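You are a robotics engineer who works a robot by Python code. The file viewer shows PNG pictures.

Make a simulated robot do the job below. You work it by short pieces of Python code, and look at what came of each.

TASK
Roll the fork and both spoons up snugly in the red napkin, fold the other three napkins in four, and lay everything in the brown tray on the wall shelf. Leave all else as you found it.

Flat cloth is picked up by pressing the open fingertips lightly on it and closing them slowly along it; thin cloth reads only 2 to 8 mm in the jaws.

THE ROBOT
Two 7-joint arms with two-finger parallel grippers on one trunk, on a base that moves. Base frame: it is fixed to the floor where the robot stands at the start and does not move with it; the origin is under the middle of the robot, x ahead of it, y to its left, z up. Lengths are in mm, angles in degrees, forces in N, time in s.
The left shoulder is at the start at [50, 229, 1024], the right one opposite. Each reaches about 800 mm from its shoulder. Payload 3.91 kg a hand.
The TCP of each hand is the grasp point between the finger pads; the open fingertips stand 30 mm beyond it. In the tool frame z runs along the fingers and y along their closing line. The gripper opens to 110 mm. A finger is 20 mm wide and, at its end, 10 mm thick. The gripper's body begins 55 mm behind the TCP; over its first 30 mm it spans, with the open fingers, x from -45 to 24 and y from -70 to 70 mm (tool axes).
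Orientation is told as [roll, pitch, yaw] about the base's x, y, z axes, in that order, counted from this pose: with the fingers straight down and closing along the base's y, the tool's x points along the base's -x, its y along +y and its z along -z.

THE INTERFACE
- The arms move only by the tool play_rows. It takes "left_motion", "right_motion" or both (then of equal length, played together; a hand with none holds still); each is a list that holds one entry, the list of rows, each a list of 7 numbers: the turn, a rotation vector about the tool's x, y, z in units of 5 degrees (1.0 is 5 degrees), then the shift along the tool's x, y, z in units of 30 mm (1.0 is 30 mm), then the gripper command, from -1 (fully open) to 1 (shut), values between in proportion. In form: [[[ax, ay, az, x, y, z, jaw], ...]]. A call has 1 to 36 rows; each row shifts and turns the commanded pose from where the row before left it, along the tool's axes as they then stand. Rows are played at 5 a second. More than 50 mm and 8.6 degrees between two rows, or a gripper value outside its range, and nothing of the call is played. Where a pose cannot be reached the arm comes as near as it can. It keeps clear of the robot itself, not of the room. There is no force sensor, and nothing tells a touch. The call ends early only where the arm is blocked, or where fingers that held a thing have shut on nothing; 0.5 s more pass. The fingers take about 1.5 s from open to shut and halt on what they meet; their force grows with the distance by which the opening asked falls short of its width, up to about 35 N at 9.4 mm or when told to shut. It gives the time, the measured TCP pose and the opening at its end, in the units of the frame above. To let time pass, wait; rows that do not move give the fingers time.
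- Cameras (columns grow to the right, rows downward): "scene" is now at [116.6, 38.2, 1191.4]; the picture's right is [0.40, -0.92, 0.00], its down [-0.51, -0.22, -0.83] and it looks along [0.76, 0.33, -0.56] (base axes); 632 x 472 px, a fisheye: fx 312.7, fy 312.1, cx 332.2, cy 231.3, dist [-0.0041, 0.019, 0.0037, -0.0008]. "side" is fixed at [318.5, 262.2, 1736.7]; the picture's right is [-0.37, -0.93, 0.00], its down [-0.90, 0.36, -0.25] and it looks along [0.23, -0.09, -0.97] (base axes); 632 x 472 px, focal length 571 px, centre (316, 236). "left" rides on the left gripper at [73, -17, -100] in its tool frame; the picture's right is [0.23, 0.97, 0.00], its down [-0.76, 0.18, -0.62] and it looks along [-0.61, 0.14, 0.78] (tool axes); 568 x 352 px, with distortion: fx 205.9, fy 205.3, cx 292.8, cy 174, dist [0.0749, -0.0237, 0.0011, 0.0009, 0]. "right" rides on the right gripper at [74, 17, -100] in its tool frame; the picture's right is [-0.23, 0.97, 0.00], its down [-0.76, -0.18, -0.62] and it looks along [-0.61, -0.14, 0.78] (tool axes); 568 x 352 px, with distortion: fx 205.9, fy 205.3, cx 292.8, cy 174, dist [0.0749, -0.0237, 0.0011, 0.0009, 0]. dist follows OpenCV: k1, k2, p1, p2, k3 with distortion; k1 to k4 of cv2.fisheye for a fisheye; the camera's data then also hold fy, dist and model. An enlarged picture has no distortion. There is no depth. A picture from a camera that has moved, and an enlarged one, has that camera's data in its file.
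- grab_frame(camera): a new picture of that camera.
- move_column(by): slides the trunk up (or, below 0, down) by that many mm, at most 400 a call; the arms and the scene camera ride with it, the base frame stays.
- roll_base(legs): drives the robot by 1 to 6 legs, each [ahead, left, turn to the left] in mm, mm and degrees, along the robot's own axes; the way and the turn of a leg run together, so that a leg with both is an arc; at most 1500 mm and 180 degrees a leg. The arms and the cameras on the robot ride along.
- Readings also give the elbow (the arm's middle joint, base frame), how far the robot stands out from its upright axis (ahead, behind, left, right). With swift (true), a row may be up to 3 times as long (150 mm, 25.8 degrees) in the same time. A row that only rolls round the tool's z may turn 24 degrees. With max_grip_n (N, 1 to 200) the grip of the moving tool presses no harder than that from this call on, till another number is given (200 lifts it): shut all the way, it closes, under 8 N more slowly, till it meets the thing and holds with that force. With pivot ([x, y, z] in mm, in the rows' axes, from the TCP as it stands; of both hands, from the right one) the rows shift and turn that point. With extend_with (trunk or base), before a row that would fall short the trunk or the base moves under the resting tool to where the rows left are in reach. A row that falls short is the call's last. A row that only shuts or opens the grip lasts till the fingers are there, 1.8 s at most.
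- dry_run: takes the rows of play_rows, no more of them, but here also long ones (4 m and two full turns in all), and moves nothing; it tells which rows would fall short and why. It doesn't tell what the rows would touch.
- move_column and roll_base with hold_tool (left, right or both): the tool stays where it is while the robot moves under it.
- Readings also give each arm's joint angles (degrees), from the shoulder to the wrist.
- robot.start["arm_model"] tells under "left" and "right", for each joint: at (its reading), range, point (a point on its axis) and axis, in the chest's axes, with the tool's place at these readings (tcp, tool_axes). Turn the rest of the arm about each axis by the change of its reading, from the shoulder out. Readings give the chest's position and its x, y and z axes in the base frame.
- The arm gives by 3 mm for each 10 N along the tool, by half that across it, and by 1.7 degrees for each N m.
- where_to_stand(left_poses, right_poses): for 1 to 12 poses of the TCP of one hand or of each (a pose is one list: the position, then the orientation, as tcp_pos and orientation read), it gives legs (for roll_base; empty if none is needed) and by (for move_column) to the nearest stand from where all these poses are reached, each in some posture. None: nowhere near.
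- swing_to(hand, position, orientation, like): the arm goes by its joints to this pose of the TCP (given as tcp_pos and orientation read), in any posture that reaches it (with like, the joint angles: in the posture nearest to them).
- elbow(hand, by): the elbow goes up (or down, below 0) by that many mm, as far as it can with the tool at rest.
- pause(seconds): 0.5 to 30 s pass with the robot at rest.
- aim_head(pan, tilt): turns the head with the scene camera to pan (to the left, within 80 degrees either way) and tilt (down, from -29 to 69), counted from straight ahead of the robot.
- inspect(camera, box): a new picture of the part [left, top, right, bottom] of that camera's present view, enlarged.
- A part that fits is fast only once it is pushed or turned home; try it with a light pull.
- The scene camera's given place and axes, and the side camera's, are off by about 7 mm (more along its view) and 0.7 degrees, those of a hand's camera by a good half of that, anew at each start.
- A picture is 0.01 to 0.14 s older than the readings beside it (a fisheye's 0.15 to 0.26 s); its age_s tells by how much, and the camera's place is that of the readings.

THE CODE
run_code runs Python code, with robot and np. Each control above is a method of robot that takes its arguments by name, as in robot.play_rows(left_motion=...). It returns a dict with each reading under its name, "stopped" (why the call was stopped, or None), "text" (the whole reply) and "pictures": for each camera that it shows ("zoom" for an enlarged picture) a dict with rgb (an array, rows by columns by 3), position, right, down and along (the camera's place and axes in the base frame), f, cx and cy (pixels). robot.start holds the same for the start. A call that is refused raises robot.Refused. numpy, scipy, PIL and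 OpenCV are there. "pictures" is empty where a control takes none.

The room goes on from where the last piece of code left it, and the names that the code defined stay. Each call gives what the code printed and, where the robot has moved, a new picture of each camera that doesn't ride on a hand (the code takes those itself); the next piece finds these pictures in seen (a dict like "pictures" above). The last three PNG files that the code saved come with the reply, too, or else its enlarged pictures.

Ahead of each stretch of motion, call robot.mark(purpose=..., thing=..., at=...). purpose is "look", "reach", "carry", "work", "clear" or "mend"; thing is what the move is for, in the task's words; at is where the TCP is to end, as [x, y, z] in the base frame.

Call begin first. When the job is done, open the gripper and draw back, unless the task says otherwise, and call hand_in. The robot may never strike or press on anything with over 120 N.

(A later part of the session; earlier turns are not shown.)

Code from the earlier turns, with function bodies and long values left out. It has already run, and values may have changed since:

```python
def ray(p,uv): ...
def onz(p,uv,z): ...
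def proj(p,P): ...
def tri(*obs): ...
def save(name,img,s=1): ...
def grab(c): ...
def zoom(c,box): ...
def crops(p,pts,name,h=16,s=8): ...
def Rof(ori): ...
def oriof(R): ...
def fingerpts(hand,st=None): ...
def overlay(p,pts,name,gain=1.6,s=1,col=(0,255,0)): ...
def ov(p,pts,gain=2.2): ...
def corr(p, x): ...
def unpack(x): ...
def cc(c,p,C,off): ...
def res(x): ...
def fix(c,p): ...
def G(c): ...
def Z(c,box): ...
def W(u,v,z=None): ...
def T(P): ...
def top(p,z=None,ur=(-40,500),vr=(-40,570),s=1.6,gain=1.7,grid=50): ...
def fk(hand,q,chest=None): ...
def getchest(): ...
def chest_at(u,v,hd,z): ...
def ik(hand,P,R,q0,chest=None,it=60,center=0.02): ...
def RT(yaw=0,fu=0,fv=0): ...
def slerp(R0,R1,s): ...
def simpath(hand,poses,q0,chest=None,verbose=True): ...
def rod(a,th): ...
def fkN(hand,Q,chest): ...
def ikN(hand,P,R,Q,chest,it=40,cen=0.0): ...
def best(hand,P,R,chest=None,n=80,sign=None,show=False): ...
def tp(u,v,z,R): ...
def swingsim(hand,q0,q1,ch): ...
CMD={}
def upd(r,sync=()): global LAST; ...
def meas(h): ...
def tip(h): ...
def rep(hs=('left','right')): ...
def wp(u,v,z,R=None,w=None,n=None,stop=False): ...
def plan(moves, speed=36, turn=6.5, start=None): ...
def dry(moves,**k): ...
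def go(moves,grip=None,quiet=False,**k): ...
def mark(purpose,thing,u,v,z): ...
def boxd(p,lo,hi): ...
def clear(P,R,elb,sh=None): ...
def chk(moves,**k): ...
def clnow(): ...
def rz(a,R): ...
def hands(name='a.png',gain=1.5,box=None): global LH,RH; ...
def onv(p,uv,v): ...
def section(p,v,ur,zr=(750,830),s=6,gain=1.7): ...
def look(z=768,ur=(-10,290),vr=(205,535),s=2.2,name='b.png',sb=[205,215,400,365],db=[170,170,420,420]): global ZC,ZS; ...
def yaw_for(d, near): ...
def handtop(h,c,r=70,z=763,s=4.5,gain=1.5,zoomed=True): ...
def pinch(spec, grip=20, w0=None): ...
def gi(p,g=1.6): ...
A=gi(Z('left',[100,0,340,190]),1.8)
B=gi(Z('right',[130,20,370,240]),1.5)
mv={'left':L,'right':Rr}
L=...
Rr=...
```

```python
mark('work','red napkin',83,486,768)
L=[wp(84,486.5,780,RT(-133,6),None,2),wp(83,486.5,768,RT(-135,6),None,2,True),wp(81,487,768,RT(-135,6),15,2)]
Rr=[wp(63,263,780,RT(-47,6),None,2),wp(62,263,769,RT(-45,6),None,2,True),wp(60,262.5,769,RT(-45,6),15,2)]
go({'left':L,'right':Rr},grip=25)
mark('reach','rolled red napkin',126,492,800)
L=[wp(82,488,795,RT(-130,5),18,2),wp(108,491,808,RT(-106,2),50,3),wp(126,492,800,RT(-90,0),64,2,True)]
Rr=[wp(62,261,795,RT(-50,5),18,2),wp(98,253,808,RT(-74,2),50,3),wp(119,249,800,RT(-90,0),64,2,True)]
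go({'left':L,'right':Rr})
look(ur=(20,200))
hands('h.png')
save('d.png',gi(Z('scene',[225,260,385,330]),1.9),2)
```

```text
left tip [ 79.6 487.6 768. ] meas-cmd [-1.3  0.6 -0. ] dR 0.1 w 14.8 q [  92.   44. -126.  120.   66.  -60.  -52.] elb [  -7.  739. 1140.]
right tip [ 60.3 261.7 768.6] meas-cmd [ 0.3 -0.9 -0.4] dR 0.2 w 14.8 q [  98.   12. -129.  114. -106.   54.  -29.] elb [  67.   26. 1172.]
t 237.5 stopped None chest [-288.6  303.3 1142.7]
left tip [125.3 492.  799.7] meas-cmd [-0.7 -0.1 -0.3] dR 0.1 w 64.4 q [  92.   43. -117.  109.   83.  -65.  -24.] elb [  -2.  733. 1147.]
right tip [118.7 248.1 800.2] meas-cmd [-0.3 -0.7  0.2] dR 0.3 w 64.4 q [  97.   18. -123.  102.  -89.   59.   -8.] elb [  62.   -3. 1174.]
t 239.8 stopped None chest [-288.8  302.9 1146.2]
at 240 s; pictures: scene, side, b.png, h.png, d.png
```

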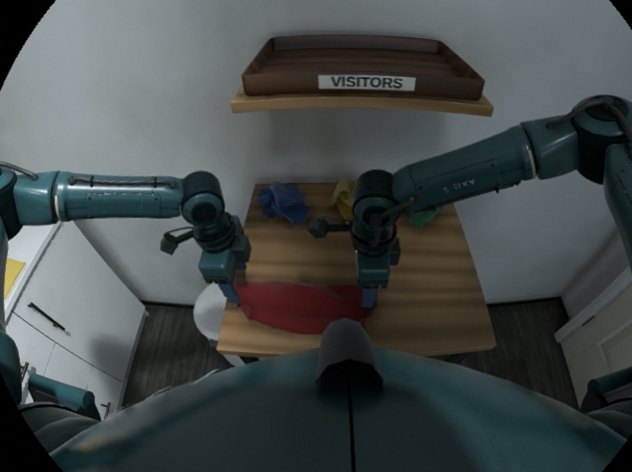

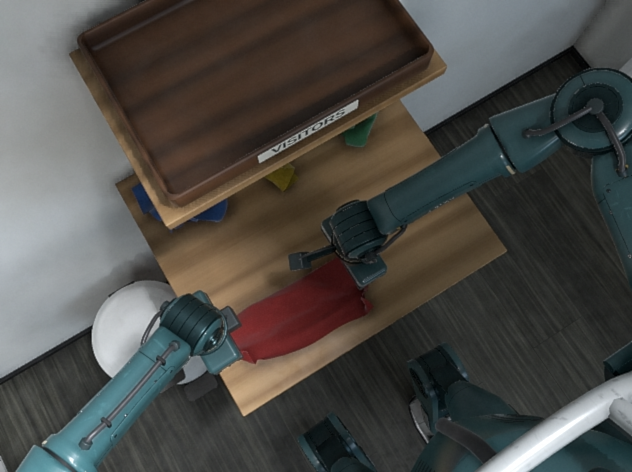

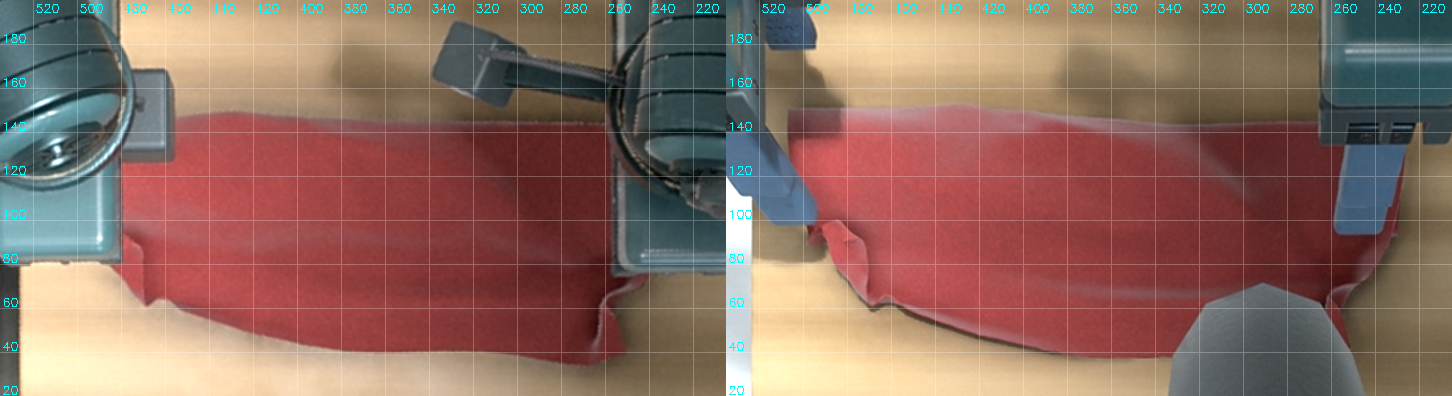

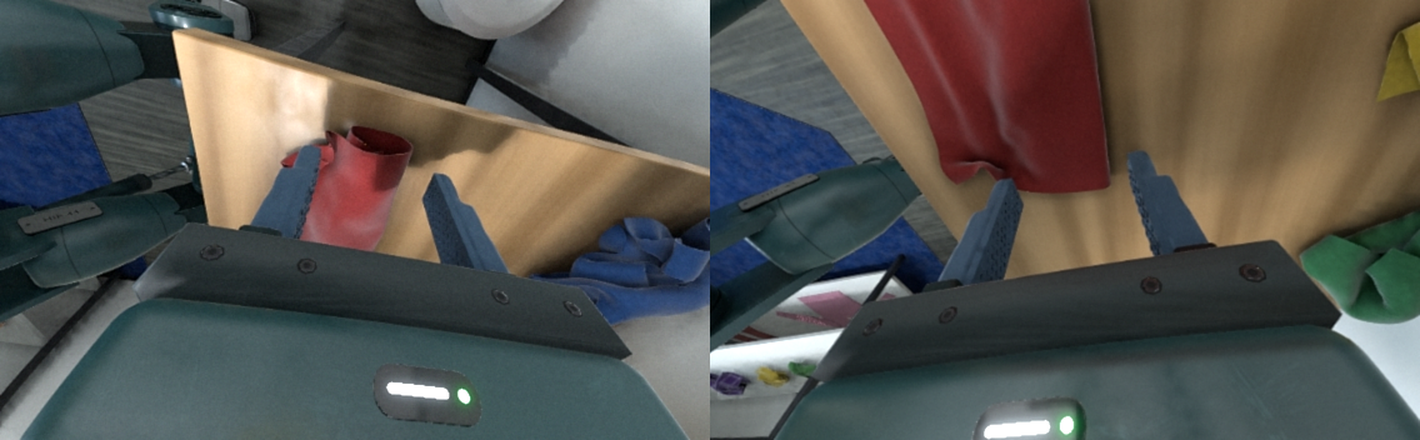

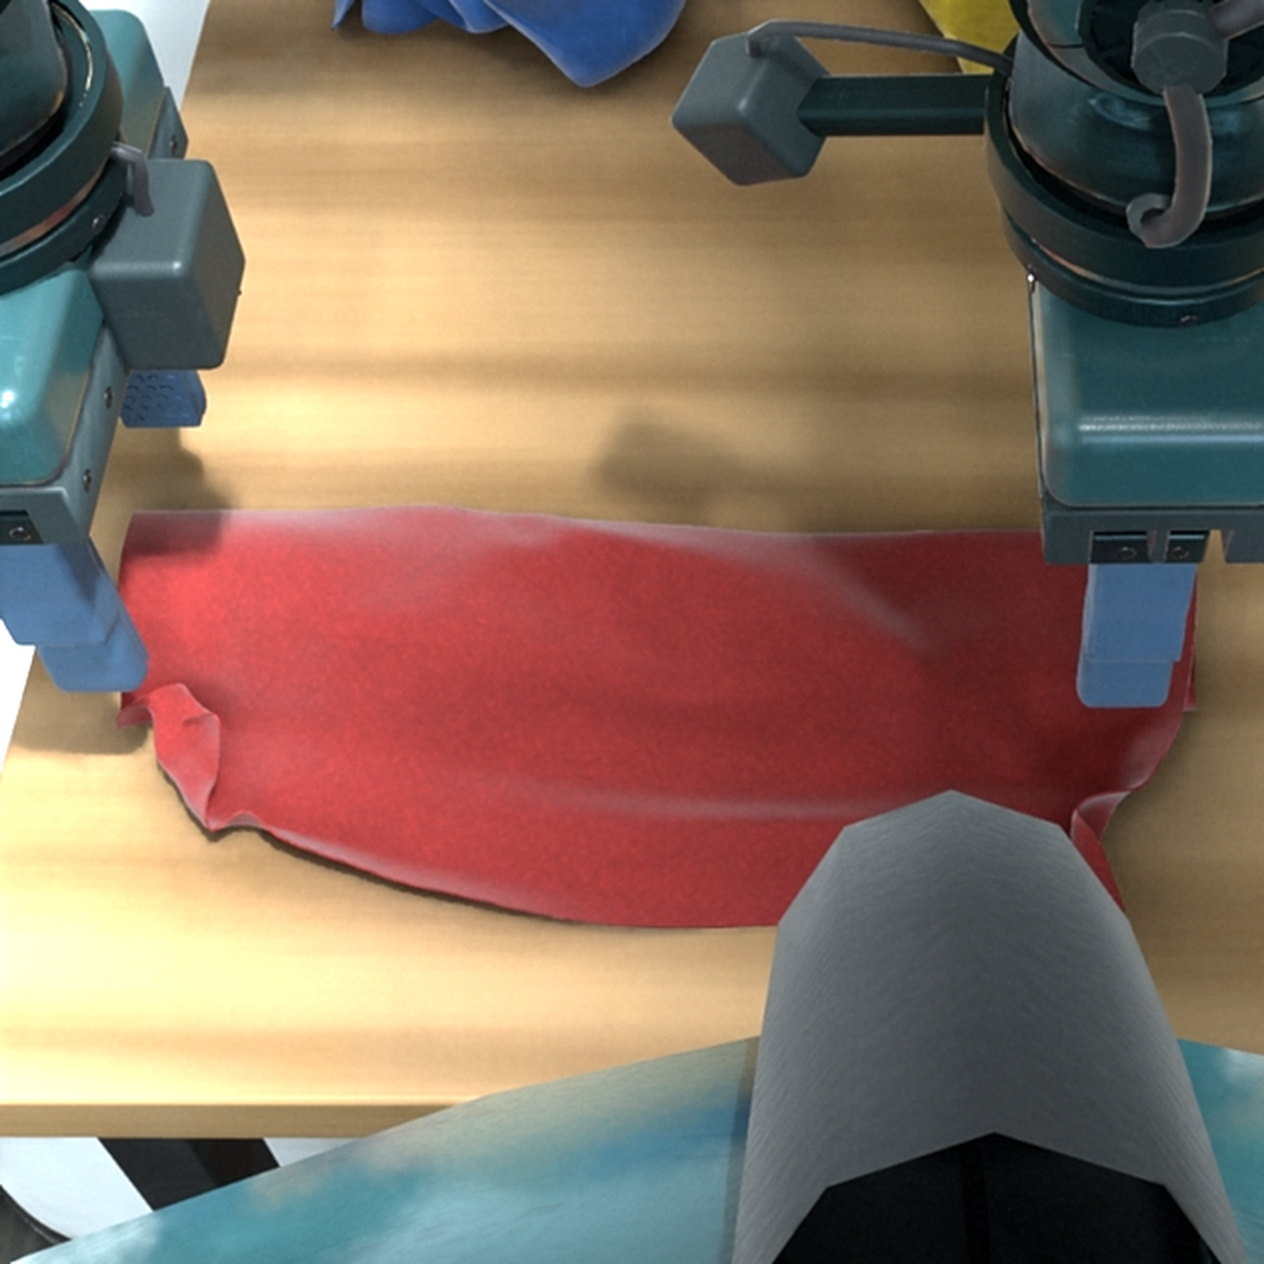

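```python
a=handtop('left',(120,485),r=60,z=765,s=5)
b=handtop('right',(110,262),r=60,z=765,s=5)
save('a.png',np.hstack([a,b]))
A=gi(Z('left',[215,80,345,170]),2.2);B=gi(Z('right',[160,20,360,170]),1.7)
save('c.png',np.hstack([A,B]),1.3)
```

```text
at 240 s; pictures: a.png, c.png
```

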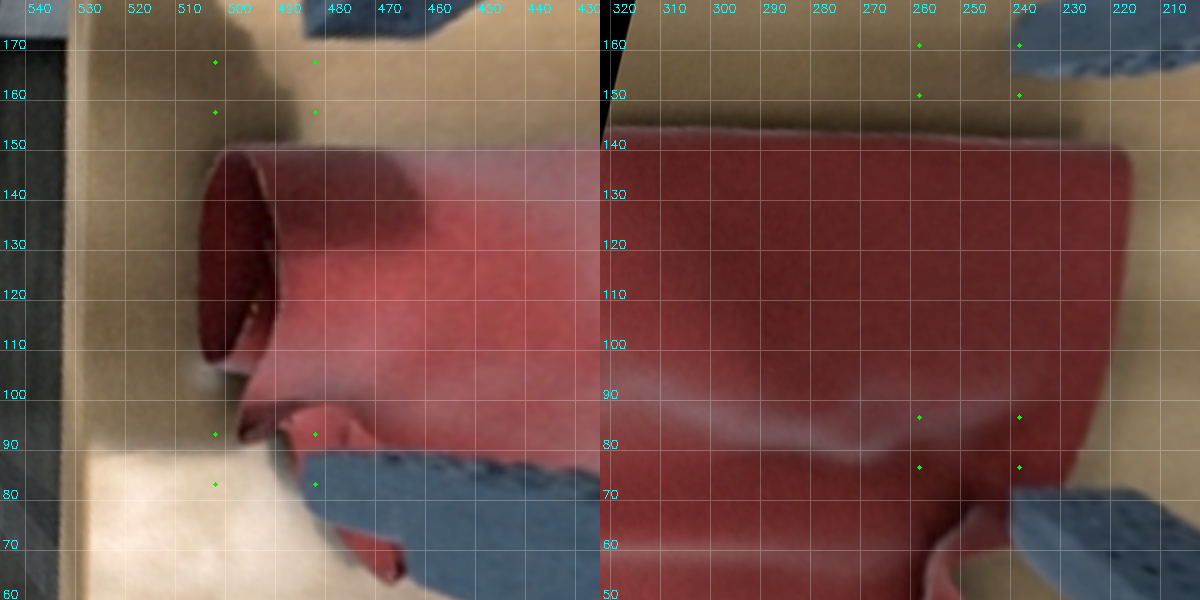

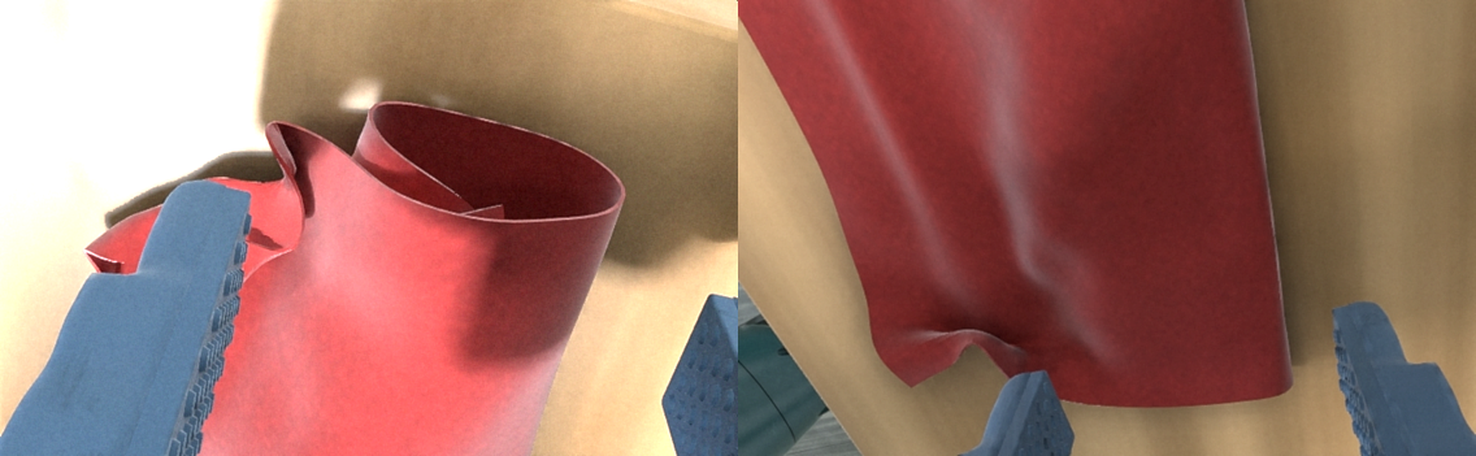

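```python
mark('reach','rolled red napkin',126,491,761)
R0=RT(-90,0)
L=[wp(126,491.5,775,R0,66,2),wp(126,491.5,760.8,R0,66,2,True),wp(126,490.5,760.8,R0,30,5),wp(126,489.5,760.8,R0,0,4,True)]
Rr=[wp(116,249,775,R0,68,2),wp(116,249,762.2,R0,68,2,True),wp(118,250,762.2,R0,30,5),wp(119,251,762.2,R0,0,4,True)]
go({'left':L,'right':Rr},grip=30)
look(ur=(20,200))
hands('h.png')
save('d.png',gi(Z('scene',[225,260,385,330]),1.9),2)
```

```text
STOPPED t: 249.2
left_tcp_pos: [442.3, 373.8, 792.1]
left_orientation: [0.0, -0.2, -80.4]
left_gripper_width: 8.4
left_joint angles: [88.7, 41.0, -119.4, 105.4, 80.2, -61.0, -23.5]
left_elbow: [282.7, 582.8, 1129.0]
right_tcp_pos: [478.1, 137.1, 793.5]
right_orientation: [-0.1, -0.1, -80.0]
right_gripper_width: 8.1
right_joint angles: [93.5, 15.5, -125.0, 98.1, -91.3, 55.9, -7.9]
right_elbow: [468.0, -110.8, 1151.9]
left joints allow a turn about the tool's z of: [150.0, -200.0]
right joints allow a turn about the tool's z of: [180.0, -160.0]
trunk travel left (down, up): [-365.0, 138.0]
robot x, y, heading: [67.7, 115.8, 10.2]
stands out: [470.0, 300.0, 490.0, 360.0]
chest position: [67.1, 118.0, 1144.9]
chest axes: [[0.9842, 0.1773, 0.0004], [-0.1773, 0.9842, 0.0001], [-0.0003, -0.0001, 1.0]]
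head pan, tilt: [0.1, 48.0]
stopped in row 12 (left hand): the held thing left the tool; the commanded pose is now the measured one
left tip [125.  489.7 762.1] meas-cmd [-1.   0.3  1.3] dR 0.4 w 8.4 q [  89.   41. -119.  105.   80.  -61.  -24.] elb [   4.  723. 1129.]
right tip [119.1 250.5 763.5] meas-cmd [ 0.1 -0.5  1.3] dR 0.1 w 8.1 q [  94.   16. -125.   98.  -91.   56.   -8.] elb [  66.    8. 1152.]
t 249.2 stopped stopped in row 12 (left hand): the held thing left the tool; the commanded pose is now the measured one chest [-289.   303.1 1144.9]
Traceback (most recent call last):
  File "code93", line 5, in <module>
    go({'left':L,'right':Rr},grip=30)
    ~~^^^^^^^^^^^^^^^^^^^^^^^^^^^^^^^
  File "code13", line 72, in go
    raise Exception('stopped')
Exception: stopped
at 249 s; pictures: scene, side
```

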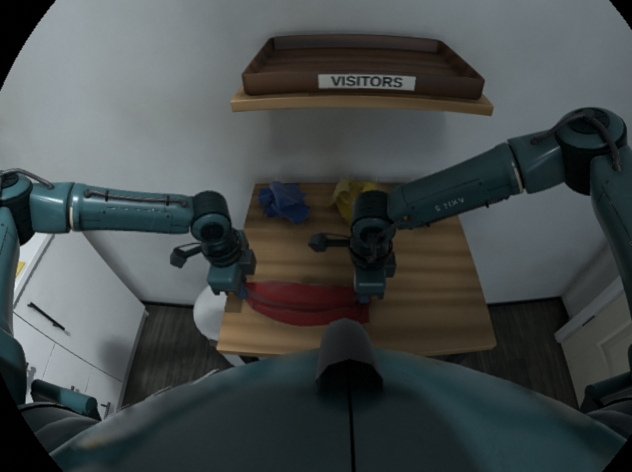

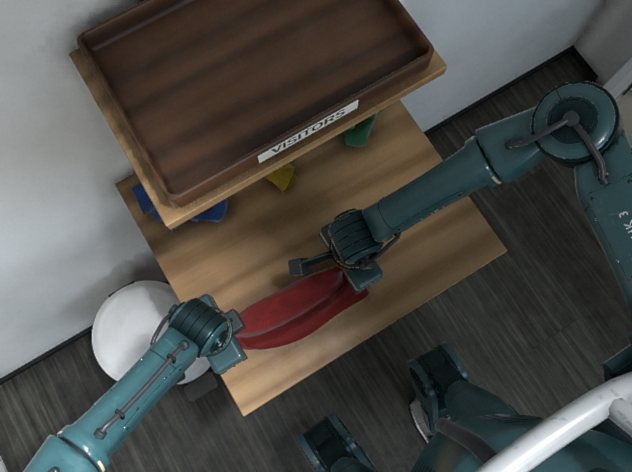

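```python
look(ur=(20,200))
A=gi(Z('left',[215,80,385,200]),2.2);B=gi(Z('right',[160,20,380,200]),1.7)
save('c.png',np.hstack([A,B]),1.3)
save('d.png',gi(Z('scene',[225,260,385,330]),1.9),2)
print(CMD)
```

```text
{'left': [array([442.3, 373.8, 792.1]), array([[-0.2,  1. ,  0. ],
       [ 1. ,  0.2, -0. ],
       [-0. ,  0. , -1. ]]), 0.0], 'right': [array([478.1, 137.1, 793.5]), array([[-0.2,  1. , -0. ],
       [ 1. ,  0.2, -0. ],
       [-0. , -0. , -1. ]]), 0.0]}
at 249 s; pictures: b.png, c.png, d.png
```

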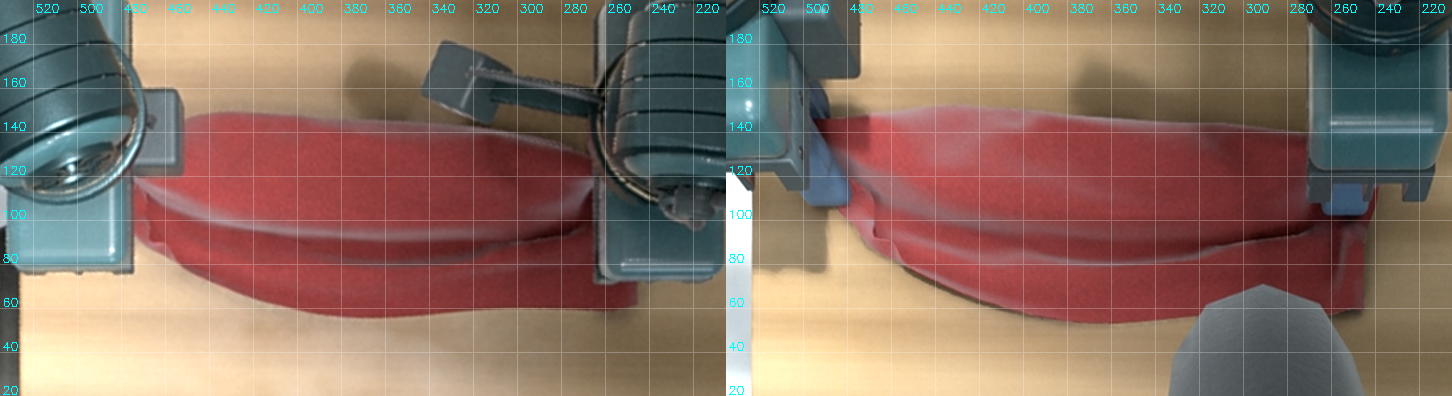

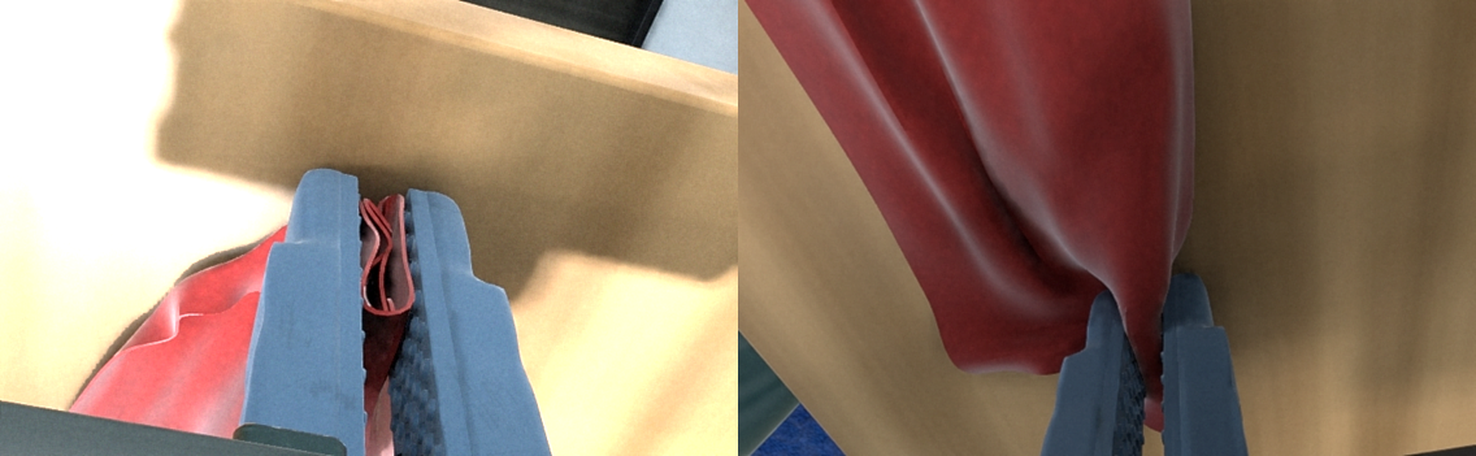

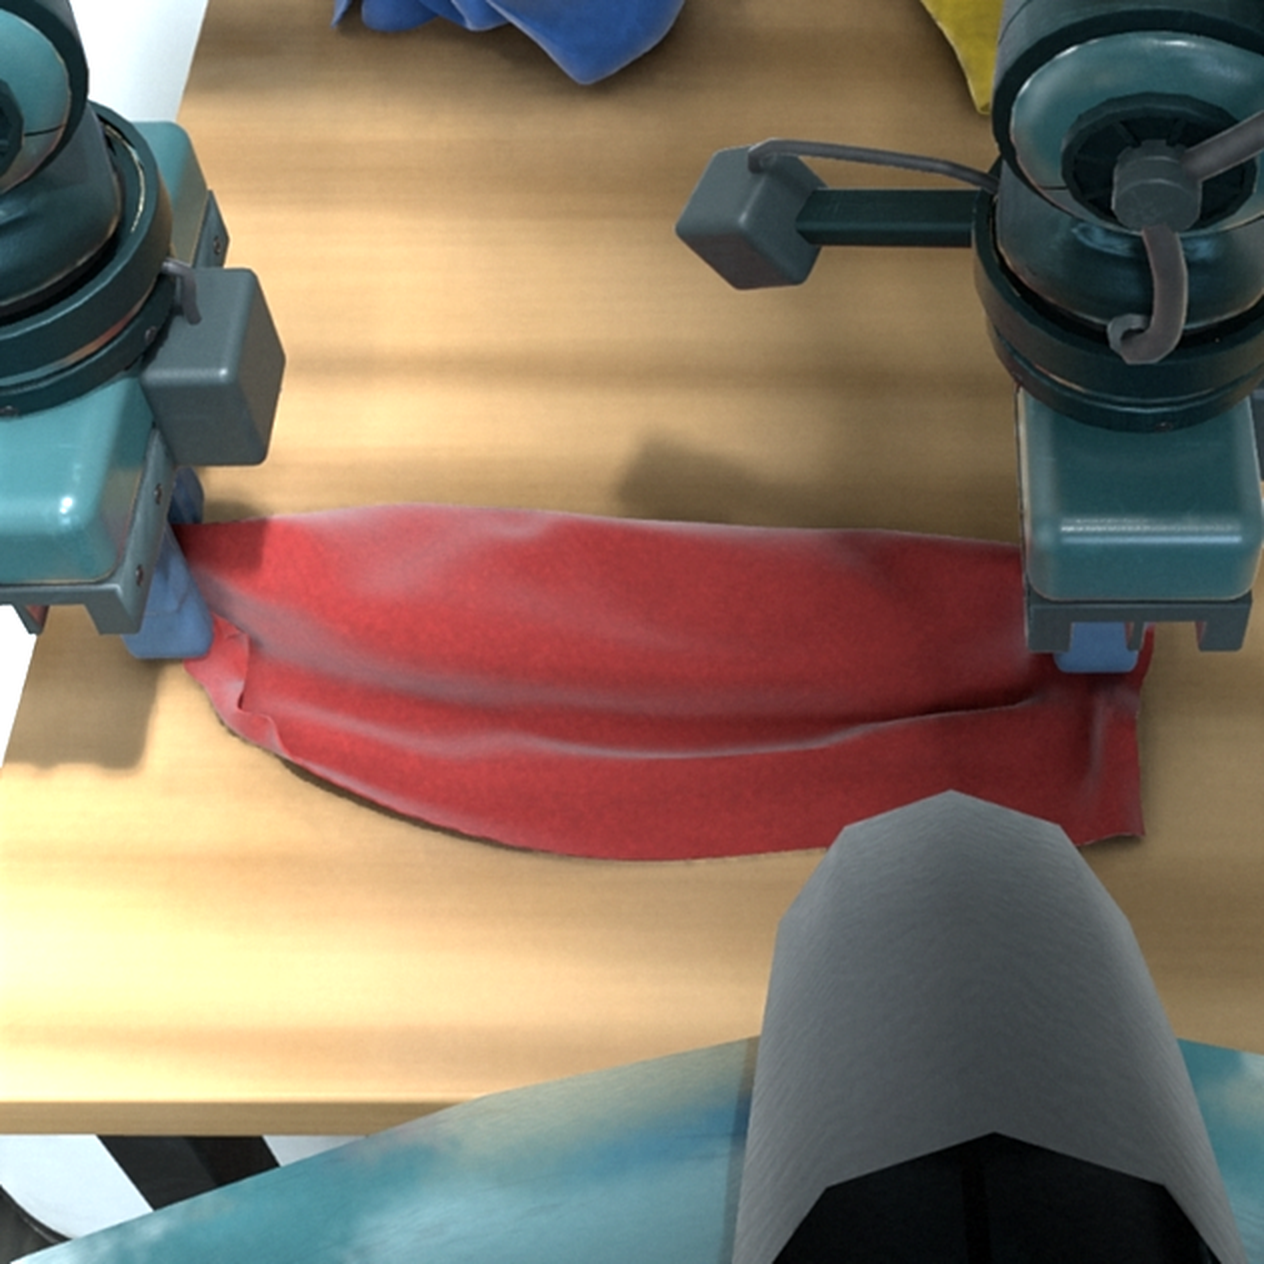

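```python
L=[wp(125.5,489,761.2,R0,0,1)]
Rr=[wp(119,251,762.6,R0,0,1)]
go({'left':L,'right':Rr},grip=30)
A=gi(Z('left',[215,80,385,200]),2.2);B=gi(Z('right',[160,20,380,200]),1.7)
save('c.png',np.hstack([A,B]),1.3)
```

```text
left tip [125.7 488.8 762.3] meas-cmd [ 0.2 -0.   1.1] dR 0.3 w 3.8 q [  89.   41. -119.  105.   80.  -61.  -23.] elb [   5.  723. 1129.]
right tip [119.3 251.2 763.3] meas-cmd [0.3 0.3 0.7] dR 0.1 w 7.0 q [  94.   15. -125.   98.  -91.   56.   -8.] elb [  66.    9. 1152.]
t 250.0 stopped None chest [-289.   303.1 1144.9]
at 250 s; pictures: scene, side, c.png
```

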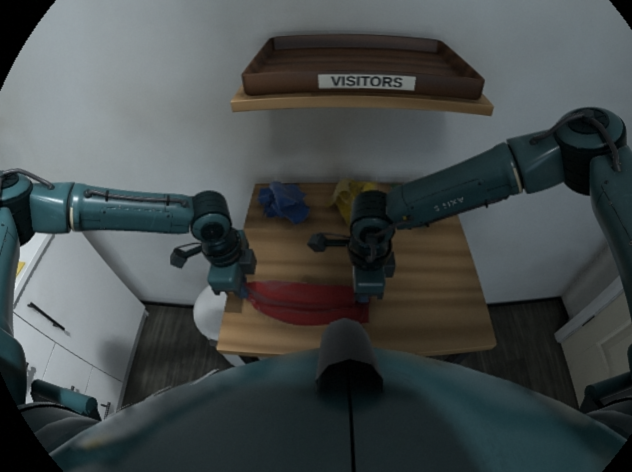

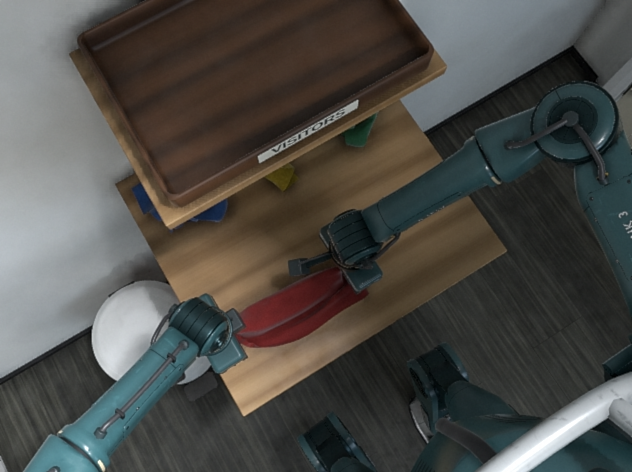

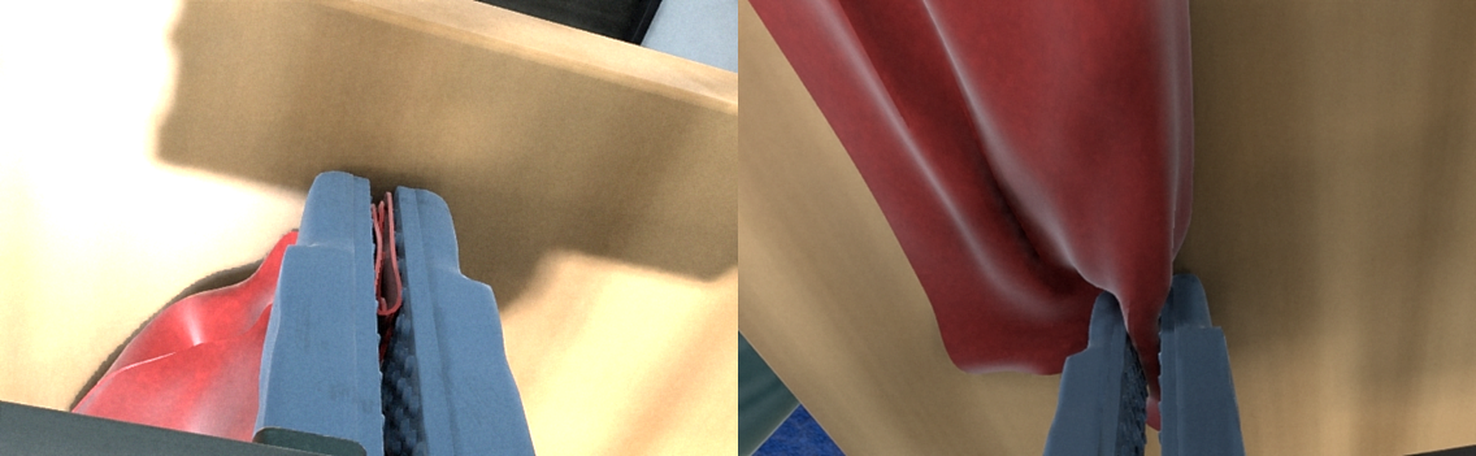

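```python
mark('carry','rolled red napkin',118,487,835)
go({'left':[wp(122,487,774,R0,None,2)],'right':[wp(119,253,775,R0,None,2)]},grip=32,quiet=True)
r=robot.move_column(by=60); upd(r,sync=('left','right')); rep()
look(ur=(20,200),z=820)
hands('h.png')
save('d.png',gi(Z('scene',[215,250,395,340]),1.9),2)
```

```text
left tip [122.3 487.2 832.9] meas-cmd [0. 0. 0.] dR 0.0 w 3.8 q [  90.   41. -119.  107.   81.  -62.  -22.] elb [   4.  726. 1195.]
right tip [119.4 253.  834.1] meas-cmd [0. 0. 0.] dR 0.0 w 6.7 q [  95.   16. -124.   99.  -90.   57.   -8.] elb [  65.    7. 1218.]
t 252.2 stopped None chest [-288.2  303.  1204.1]
at 253 s; pictures: scene, side, b.png, h.png, d.png
```

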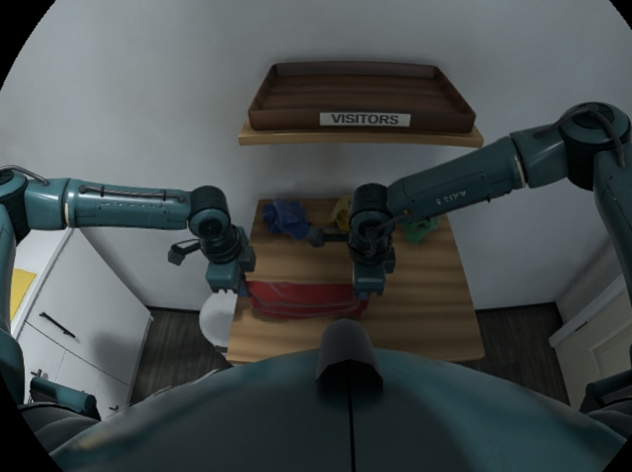

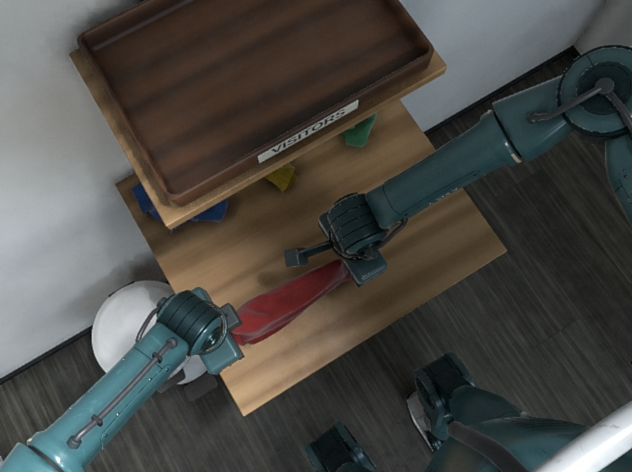

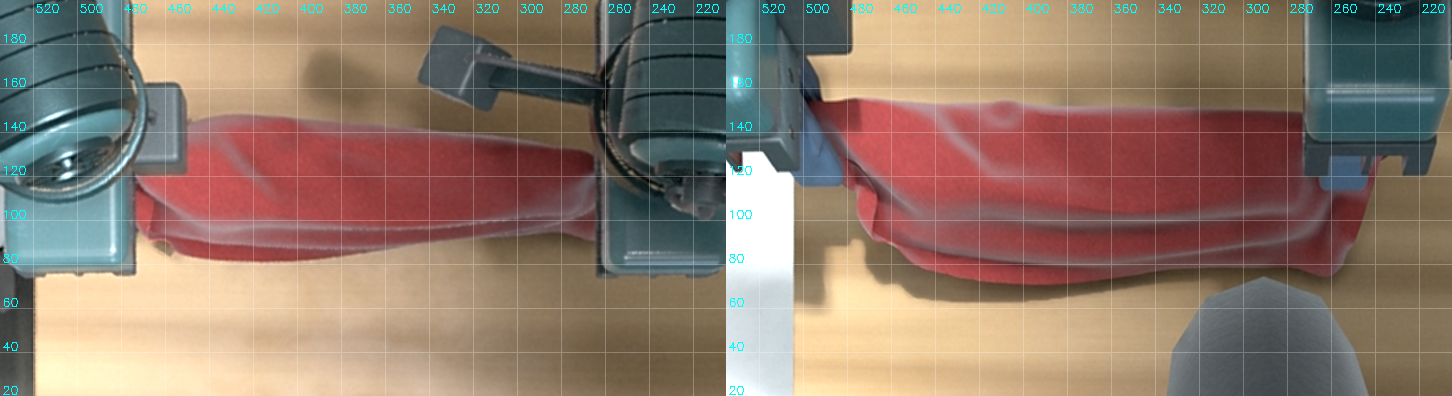

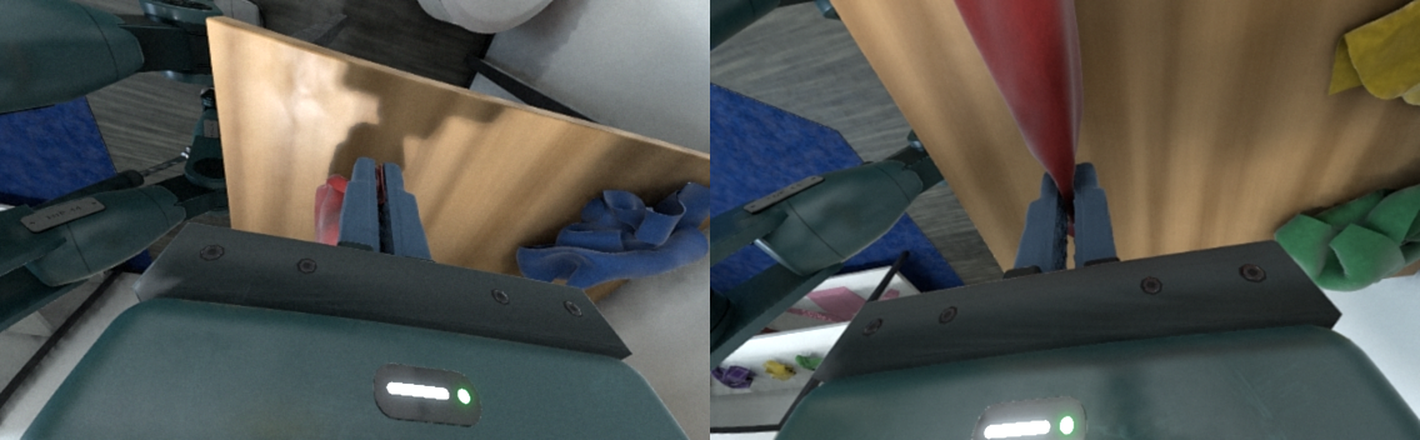

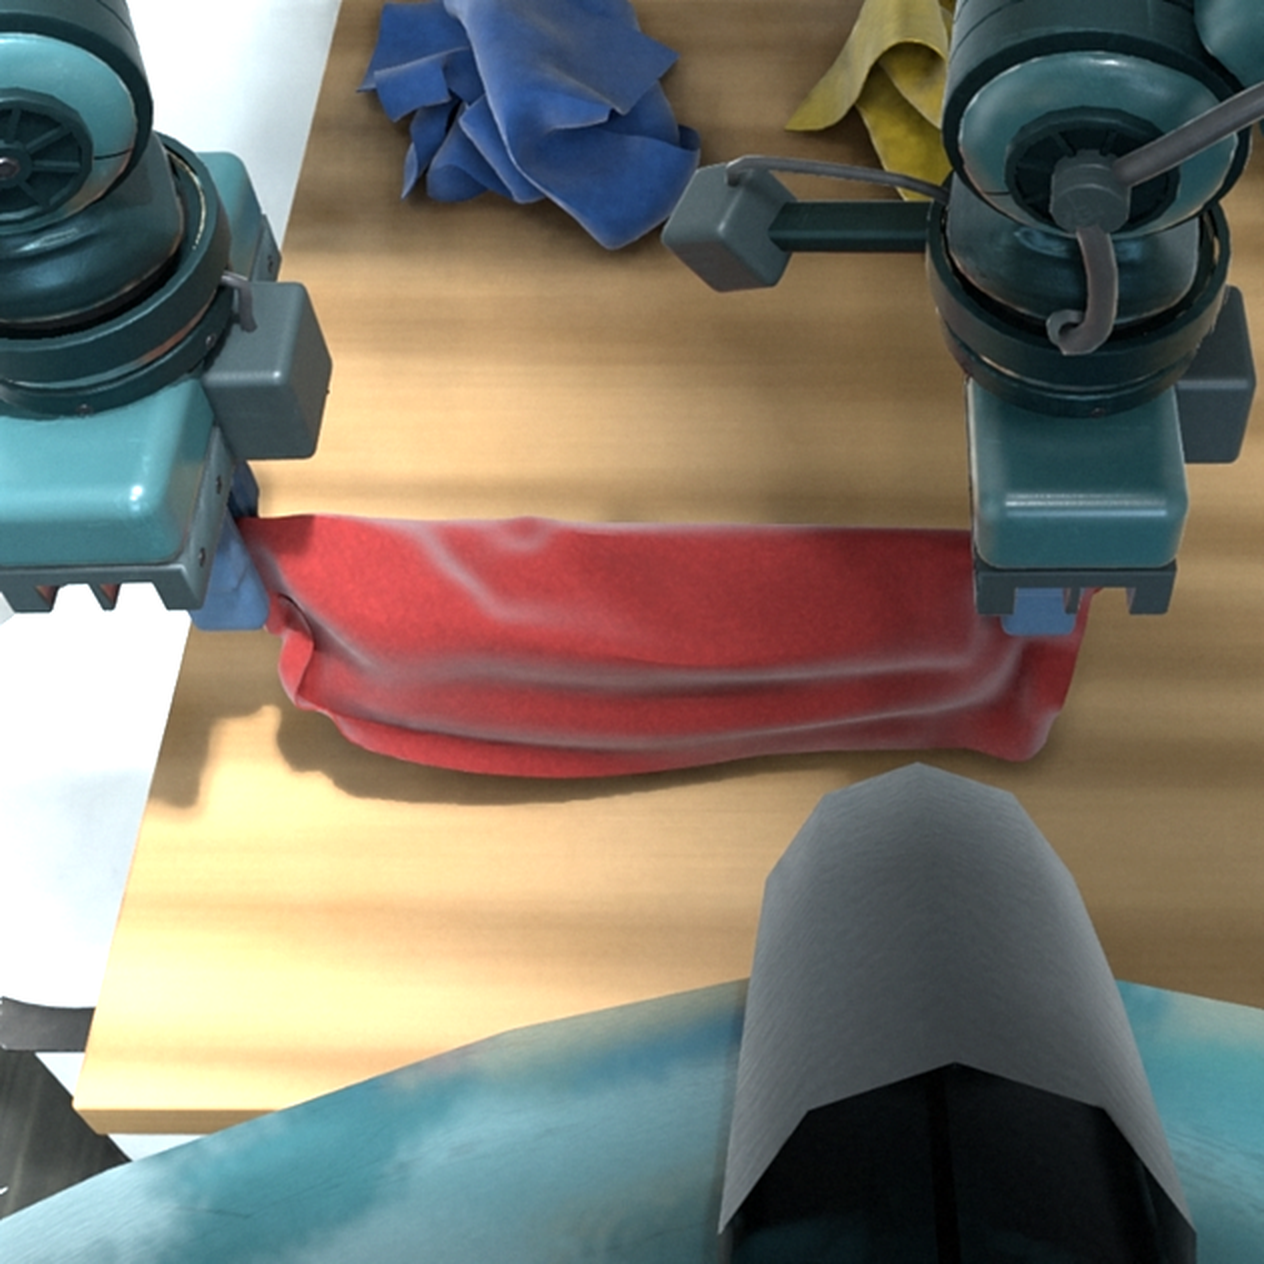

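```python
dv=234.2
def two(pts):
    return {'left':[wp(u+2,vl,z,RT(-90,fu),None,n,st) for (u,vl,z,fu,n,st) in pts],
            'right':[wp(u,vl-dv,z+1,RT(-90,fu),None,n,st) for (u,vl,z,fu,n,st) in pts]}
pts=[(110,475,900,4,3,False),(105,440,1050,12,5,False),(120,405,1190,22,5,False),(190,388,1232,22,3,False),(290,385.5,1222,18,4,False),(335,385.5,1185,14,3,True)]
mv=two(pts)
r=chk(mv)
```

```text
left min shelf clearance 42 at row 5 of 23 end 89 margin 20 err 0.0 q [114.   8. -99.  46. 103. -91. -52.] elb [  45.  554. 1328.]
right min shelf clearance 44 at row 5 of 23 end 90 margin 21 err 0.0 q [ 118.   18. -107.   55.  -72.   88.  -55.] elb [  31.   -3. 1341.]
23 rows; every row is in reach
at 253 s; pictures: scene, side
```

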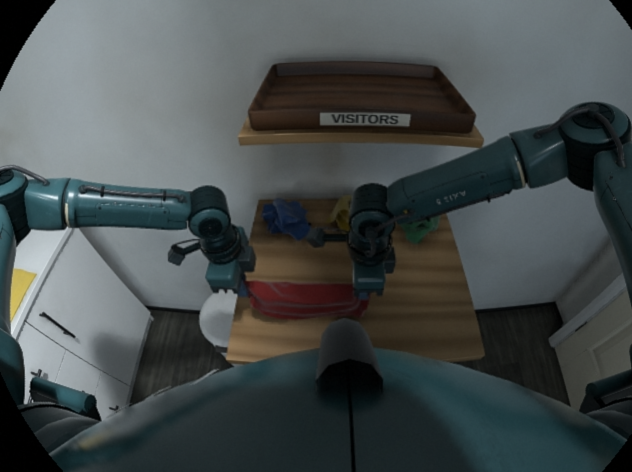

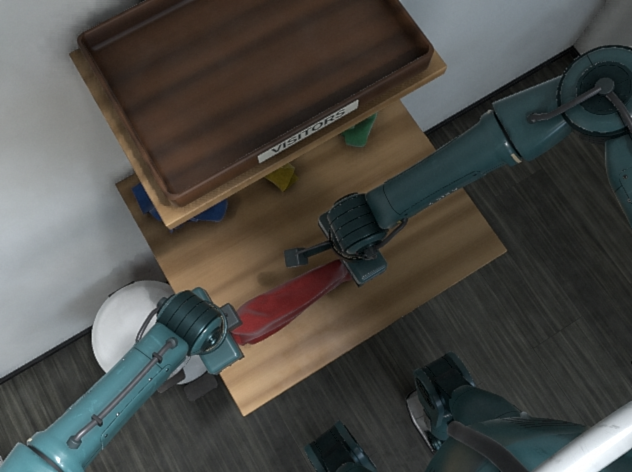

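```python
dv=230.0
pts=[(110,474,900,3,3,False),(105,440,1050,9,6,False),(118,403,1190,16,6,False),(185,386,1232,17,4,False),(285,383.5,1224,15,5,False),(332,383.5,1188,13,4,True)]
mv=two(pts)
r=chk(mv)
if 'every row is in reach' in r['text']:
    mark('carry','rolled red napkin',334,383.5,1188)
    go(mv,grip=32)
    hands('h.png')
    ZS=Z('side',[120,30,400,200]); ZC=Z('scene',[230,30,500,160])
    save('b.png',np.hstack([top(ZS,1140,(190,480),(70,460),s=1.9,gain=1.8,grid=20),top(ZC,1140,(190,480),(70,460),s=1.9,gain=2,grid=20)]))
```

```text
left min shelf clearance 39 at row 6 of 28 end 93 margin 21 err 0.0 q [ 115.    7. -100.   45.  104.  -92.  -53.] elb [  44.  550. 1331.]
right min shelf clearance 41 at row 6 of 28 end 94 margin 24 err 0.0 q [ 118.   17. -106.   54.  -71.   89.  -56.] elb [  31.    0. 1342.]
28 rows; every row is in reach
left tip [ 333.8  382.6 1188.9] meas-cmd [-0.4 -1.1  0.9] dR 0.4 w 3.8 q [114.   7. -98.  45. 102. -93. -53.] elb [  45.  549. 1328.]
right tip [ 331.3  153.  1189.9] meas-cmd [-0.9 -0.5  0.9] dR 0.4 w 4.6 q [ 118.   18. -107.   54.  -72.   89.  -56.] elb [  30.   -1. 1343.]
t 259.0 stopped None chest [-288.4  303.  1204.5]
at 259 s; pictures: scene, side, h.png, b.png
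```

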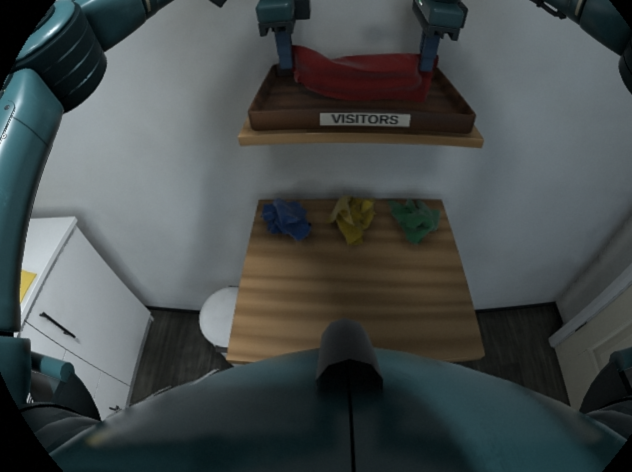

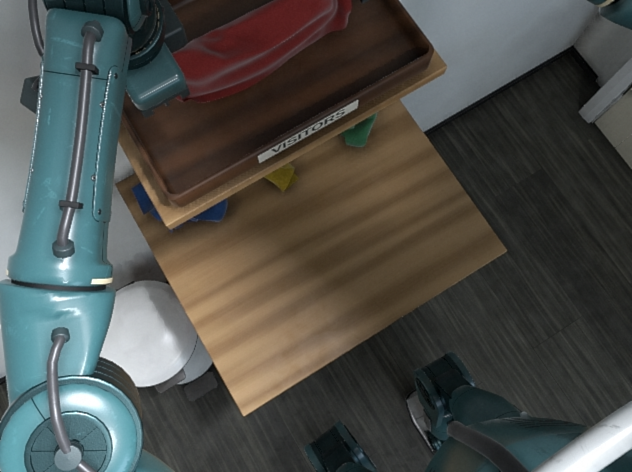

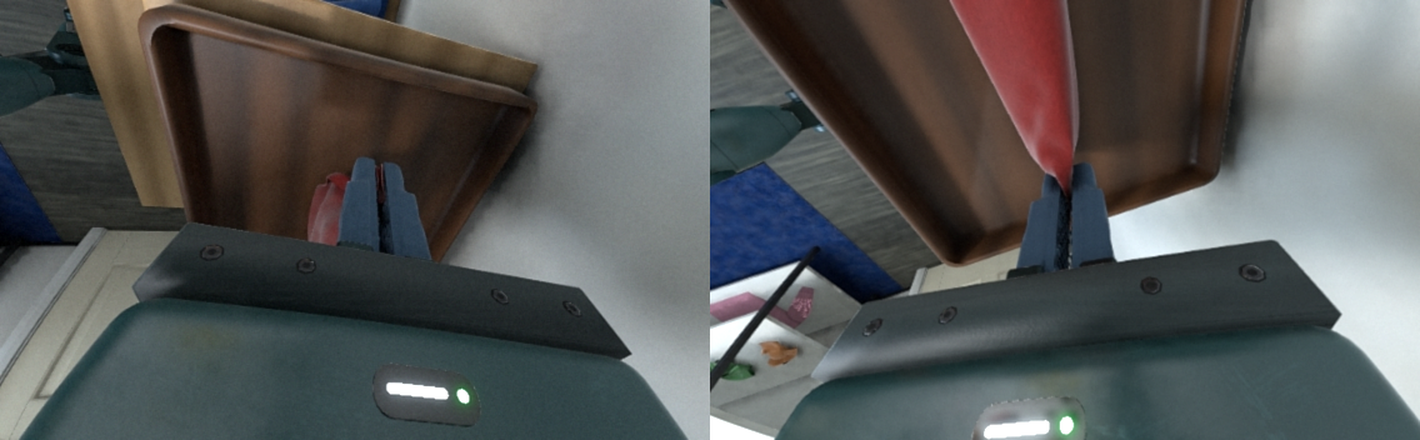

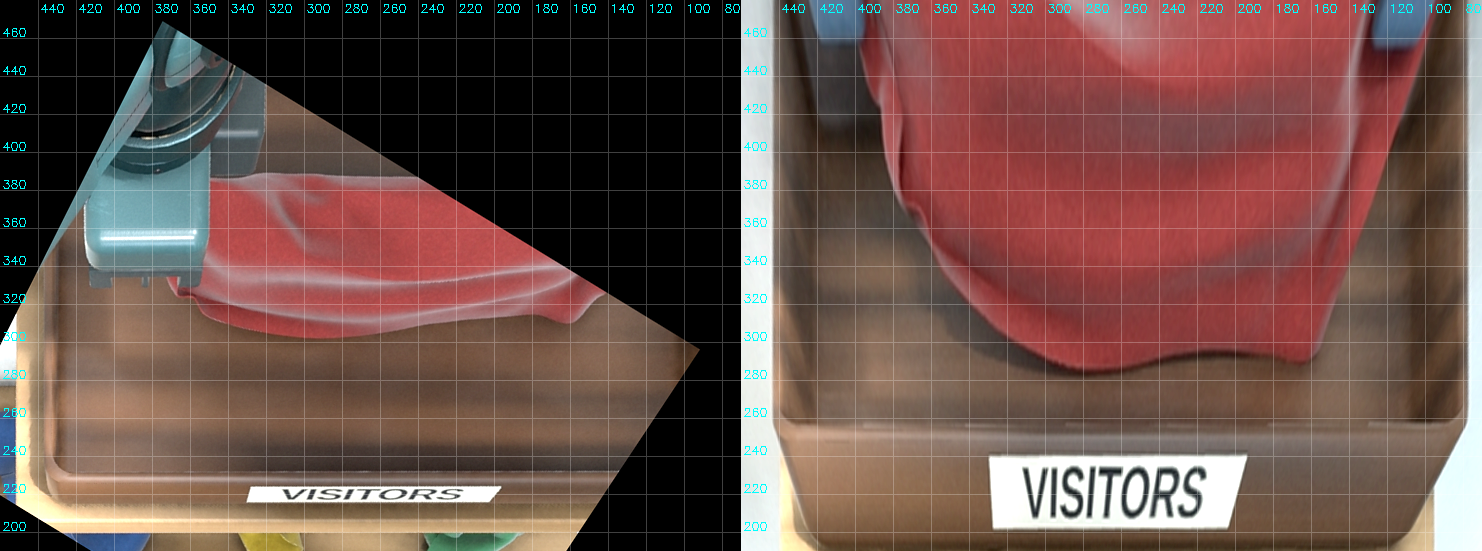

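```python
ZC=Z('scene',[265,25,455,135])
save('d.png',gi(ZC,2.2),2)
print(T(ZC['position']))
```

```text
[-180.2  306.8 1352.1]
at 259 s; pictures: d.png
```

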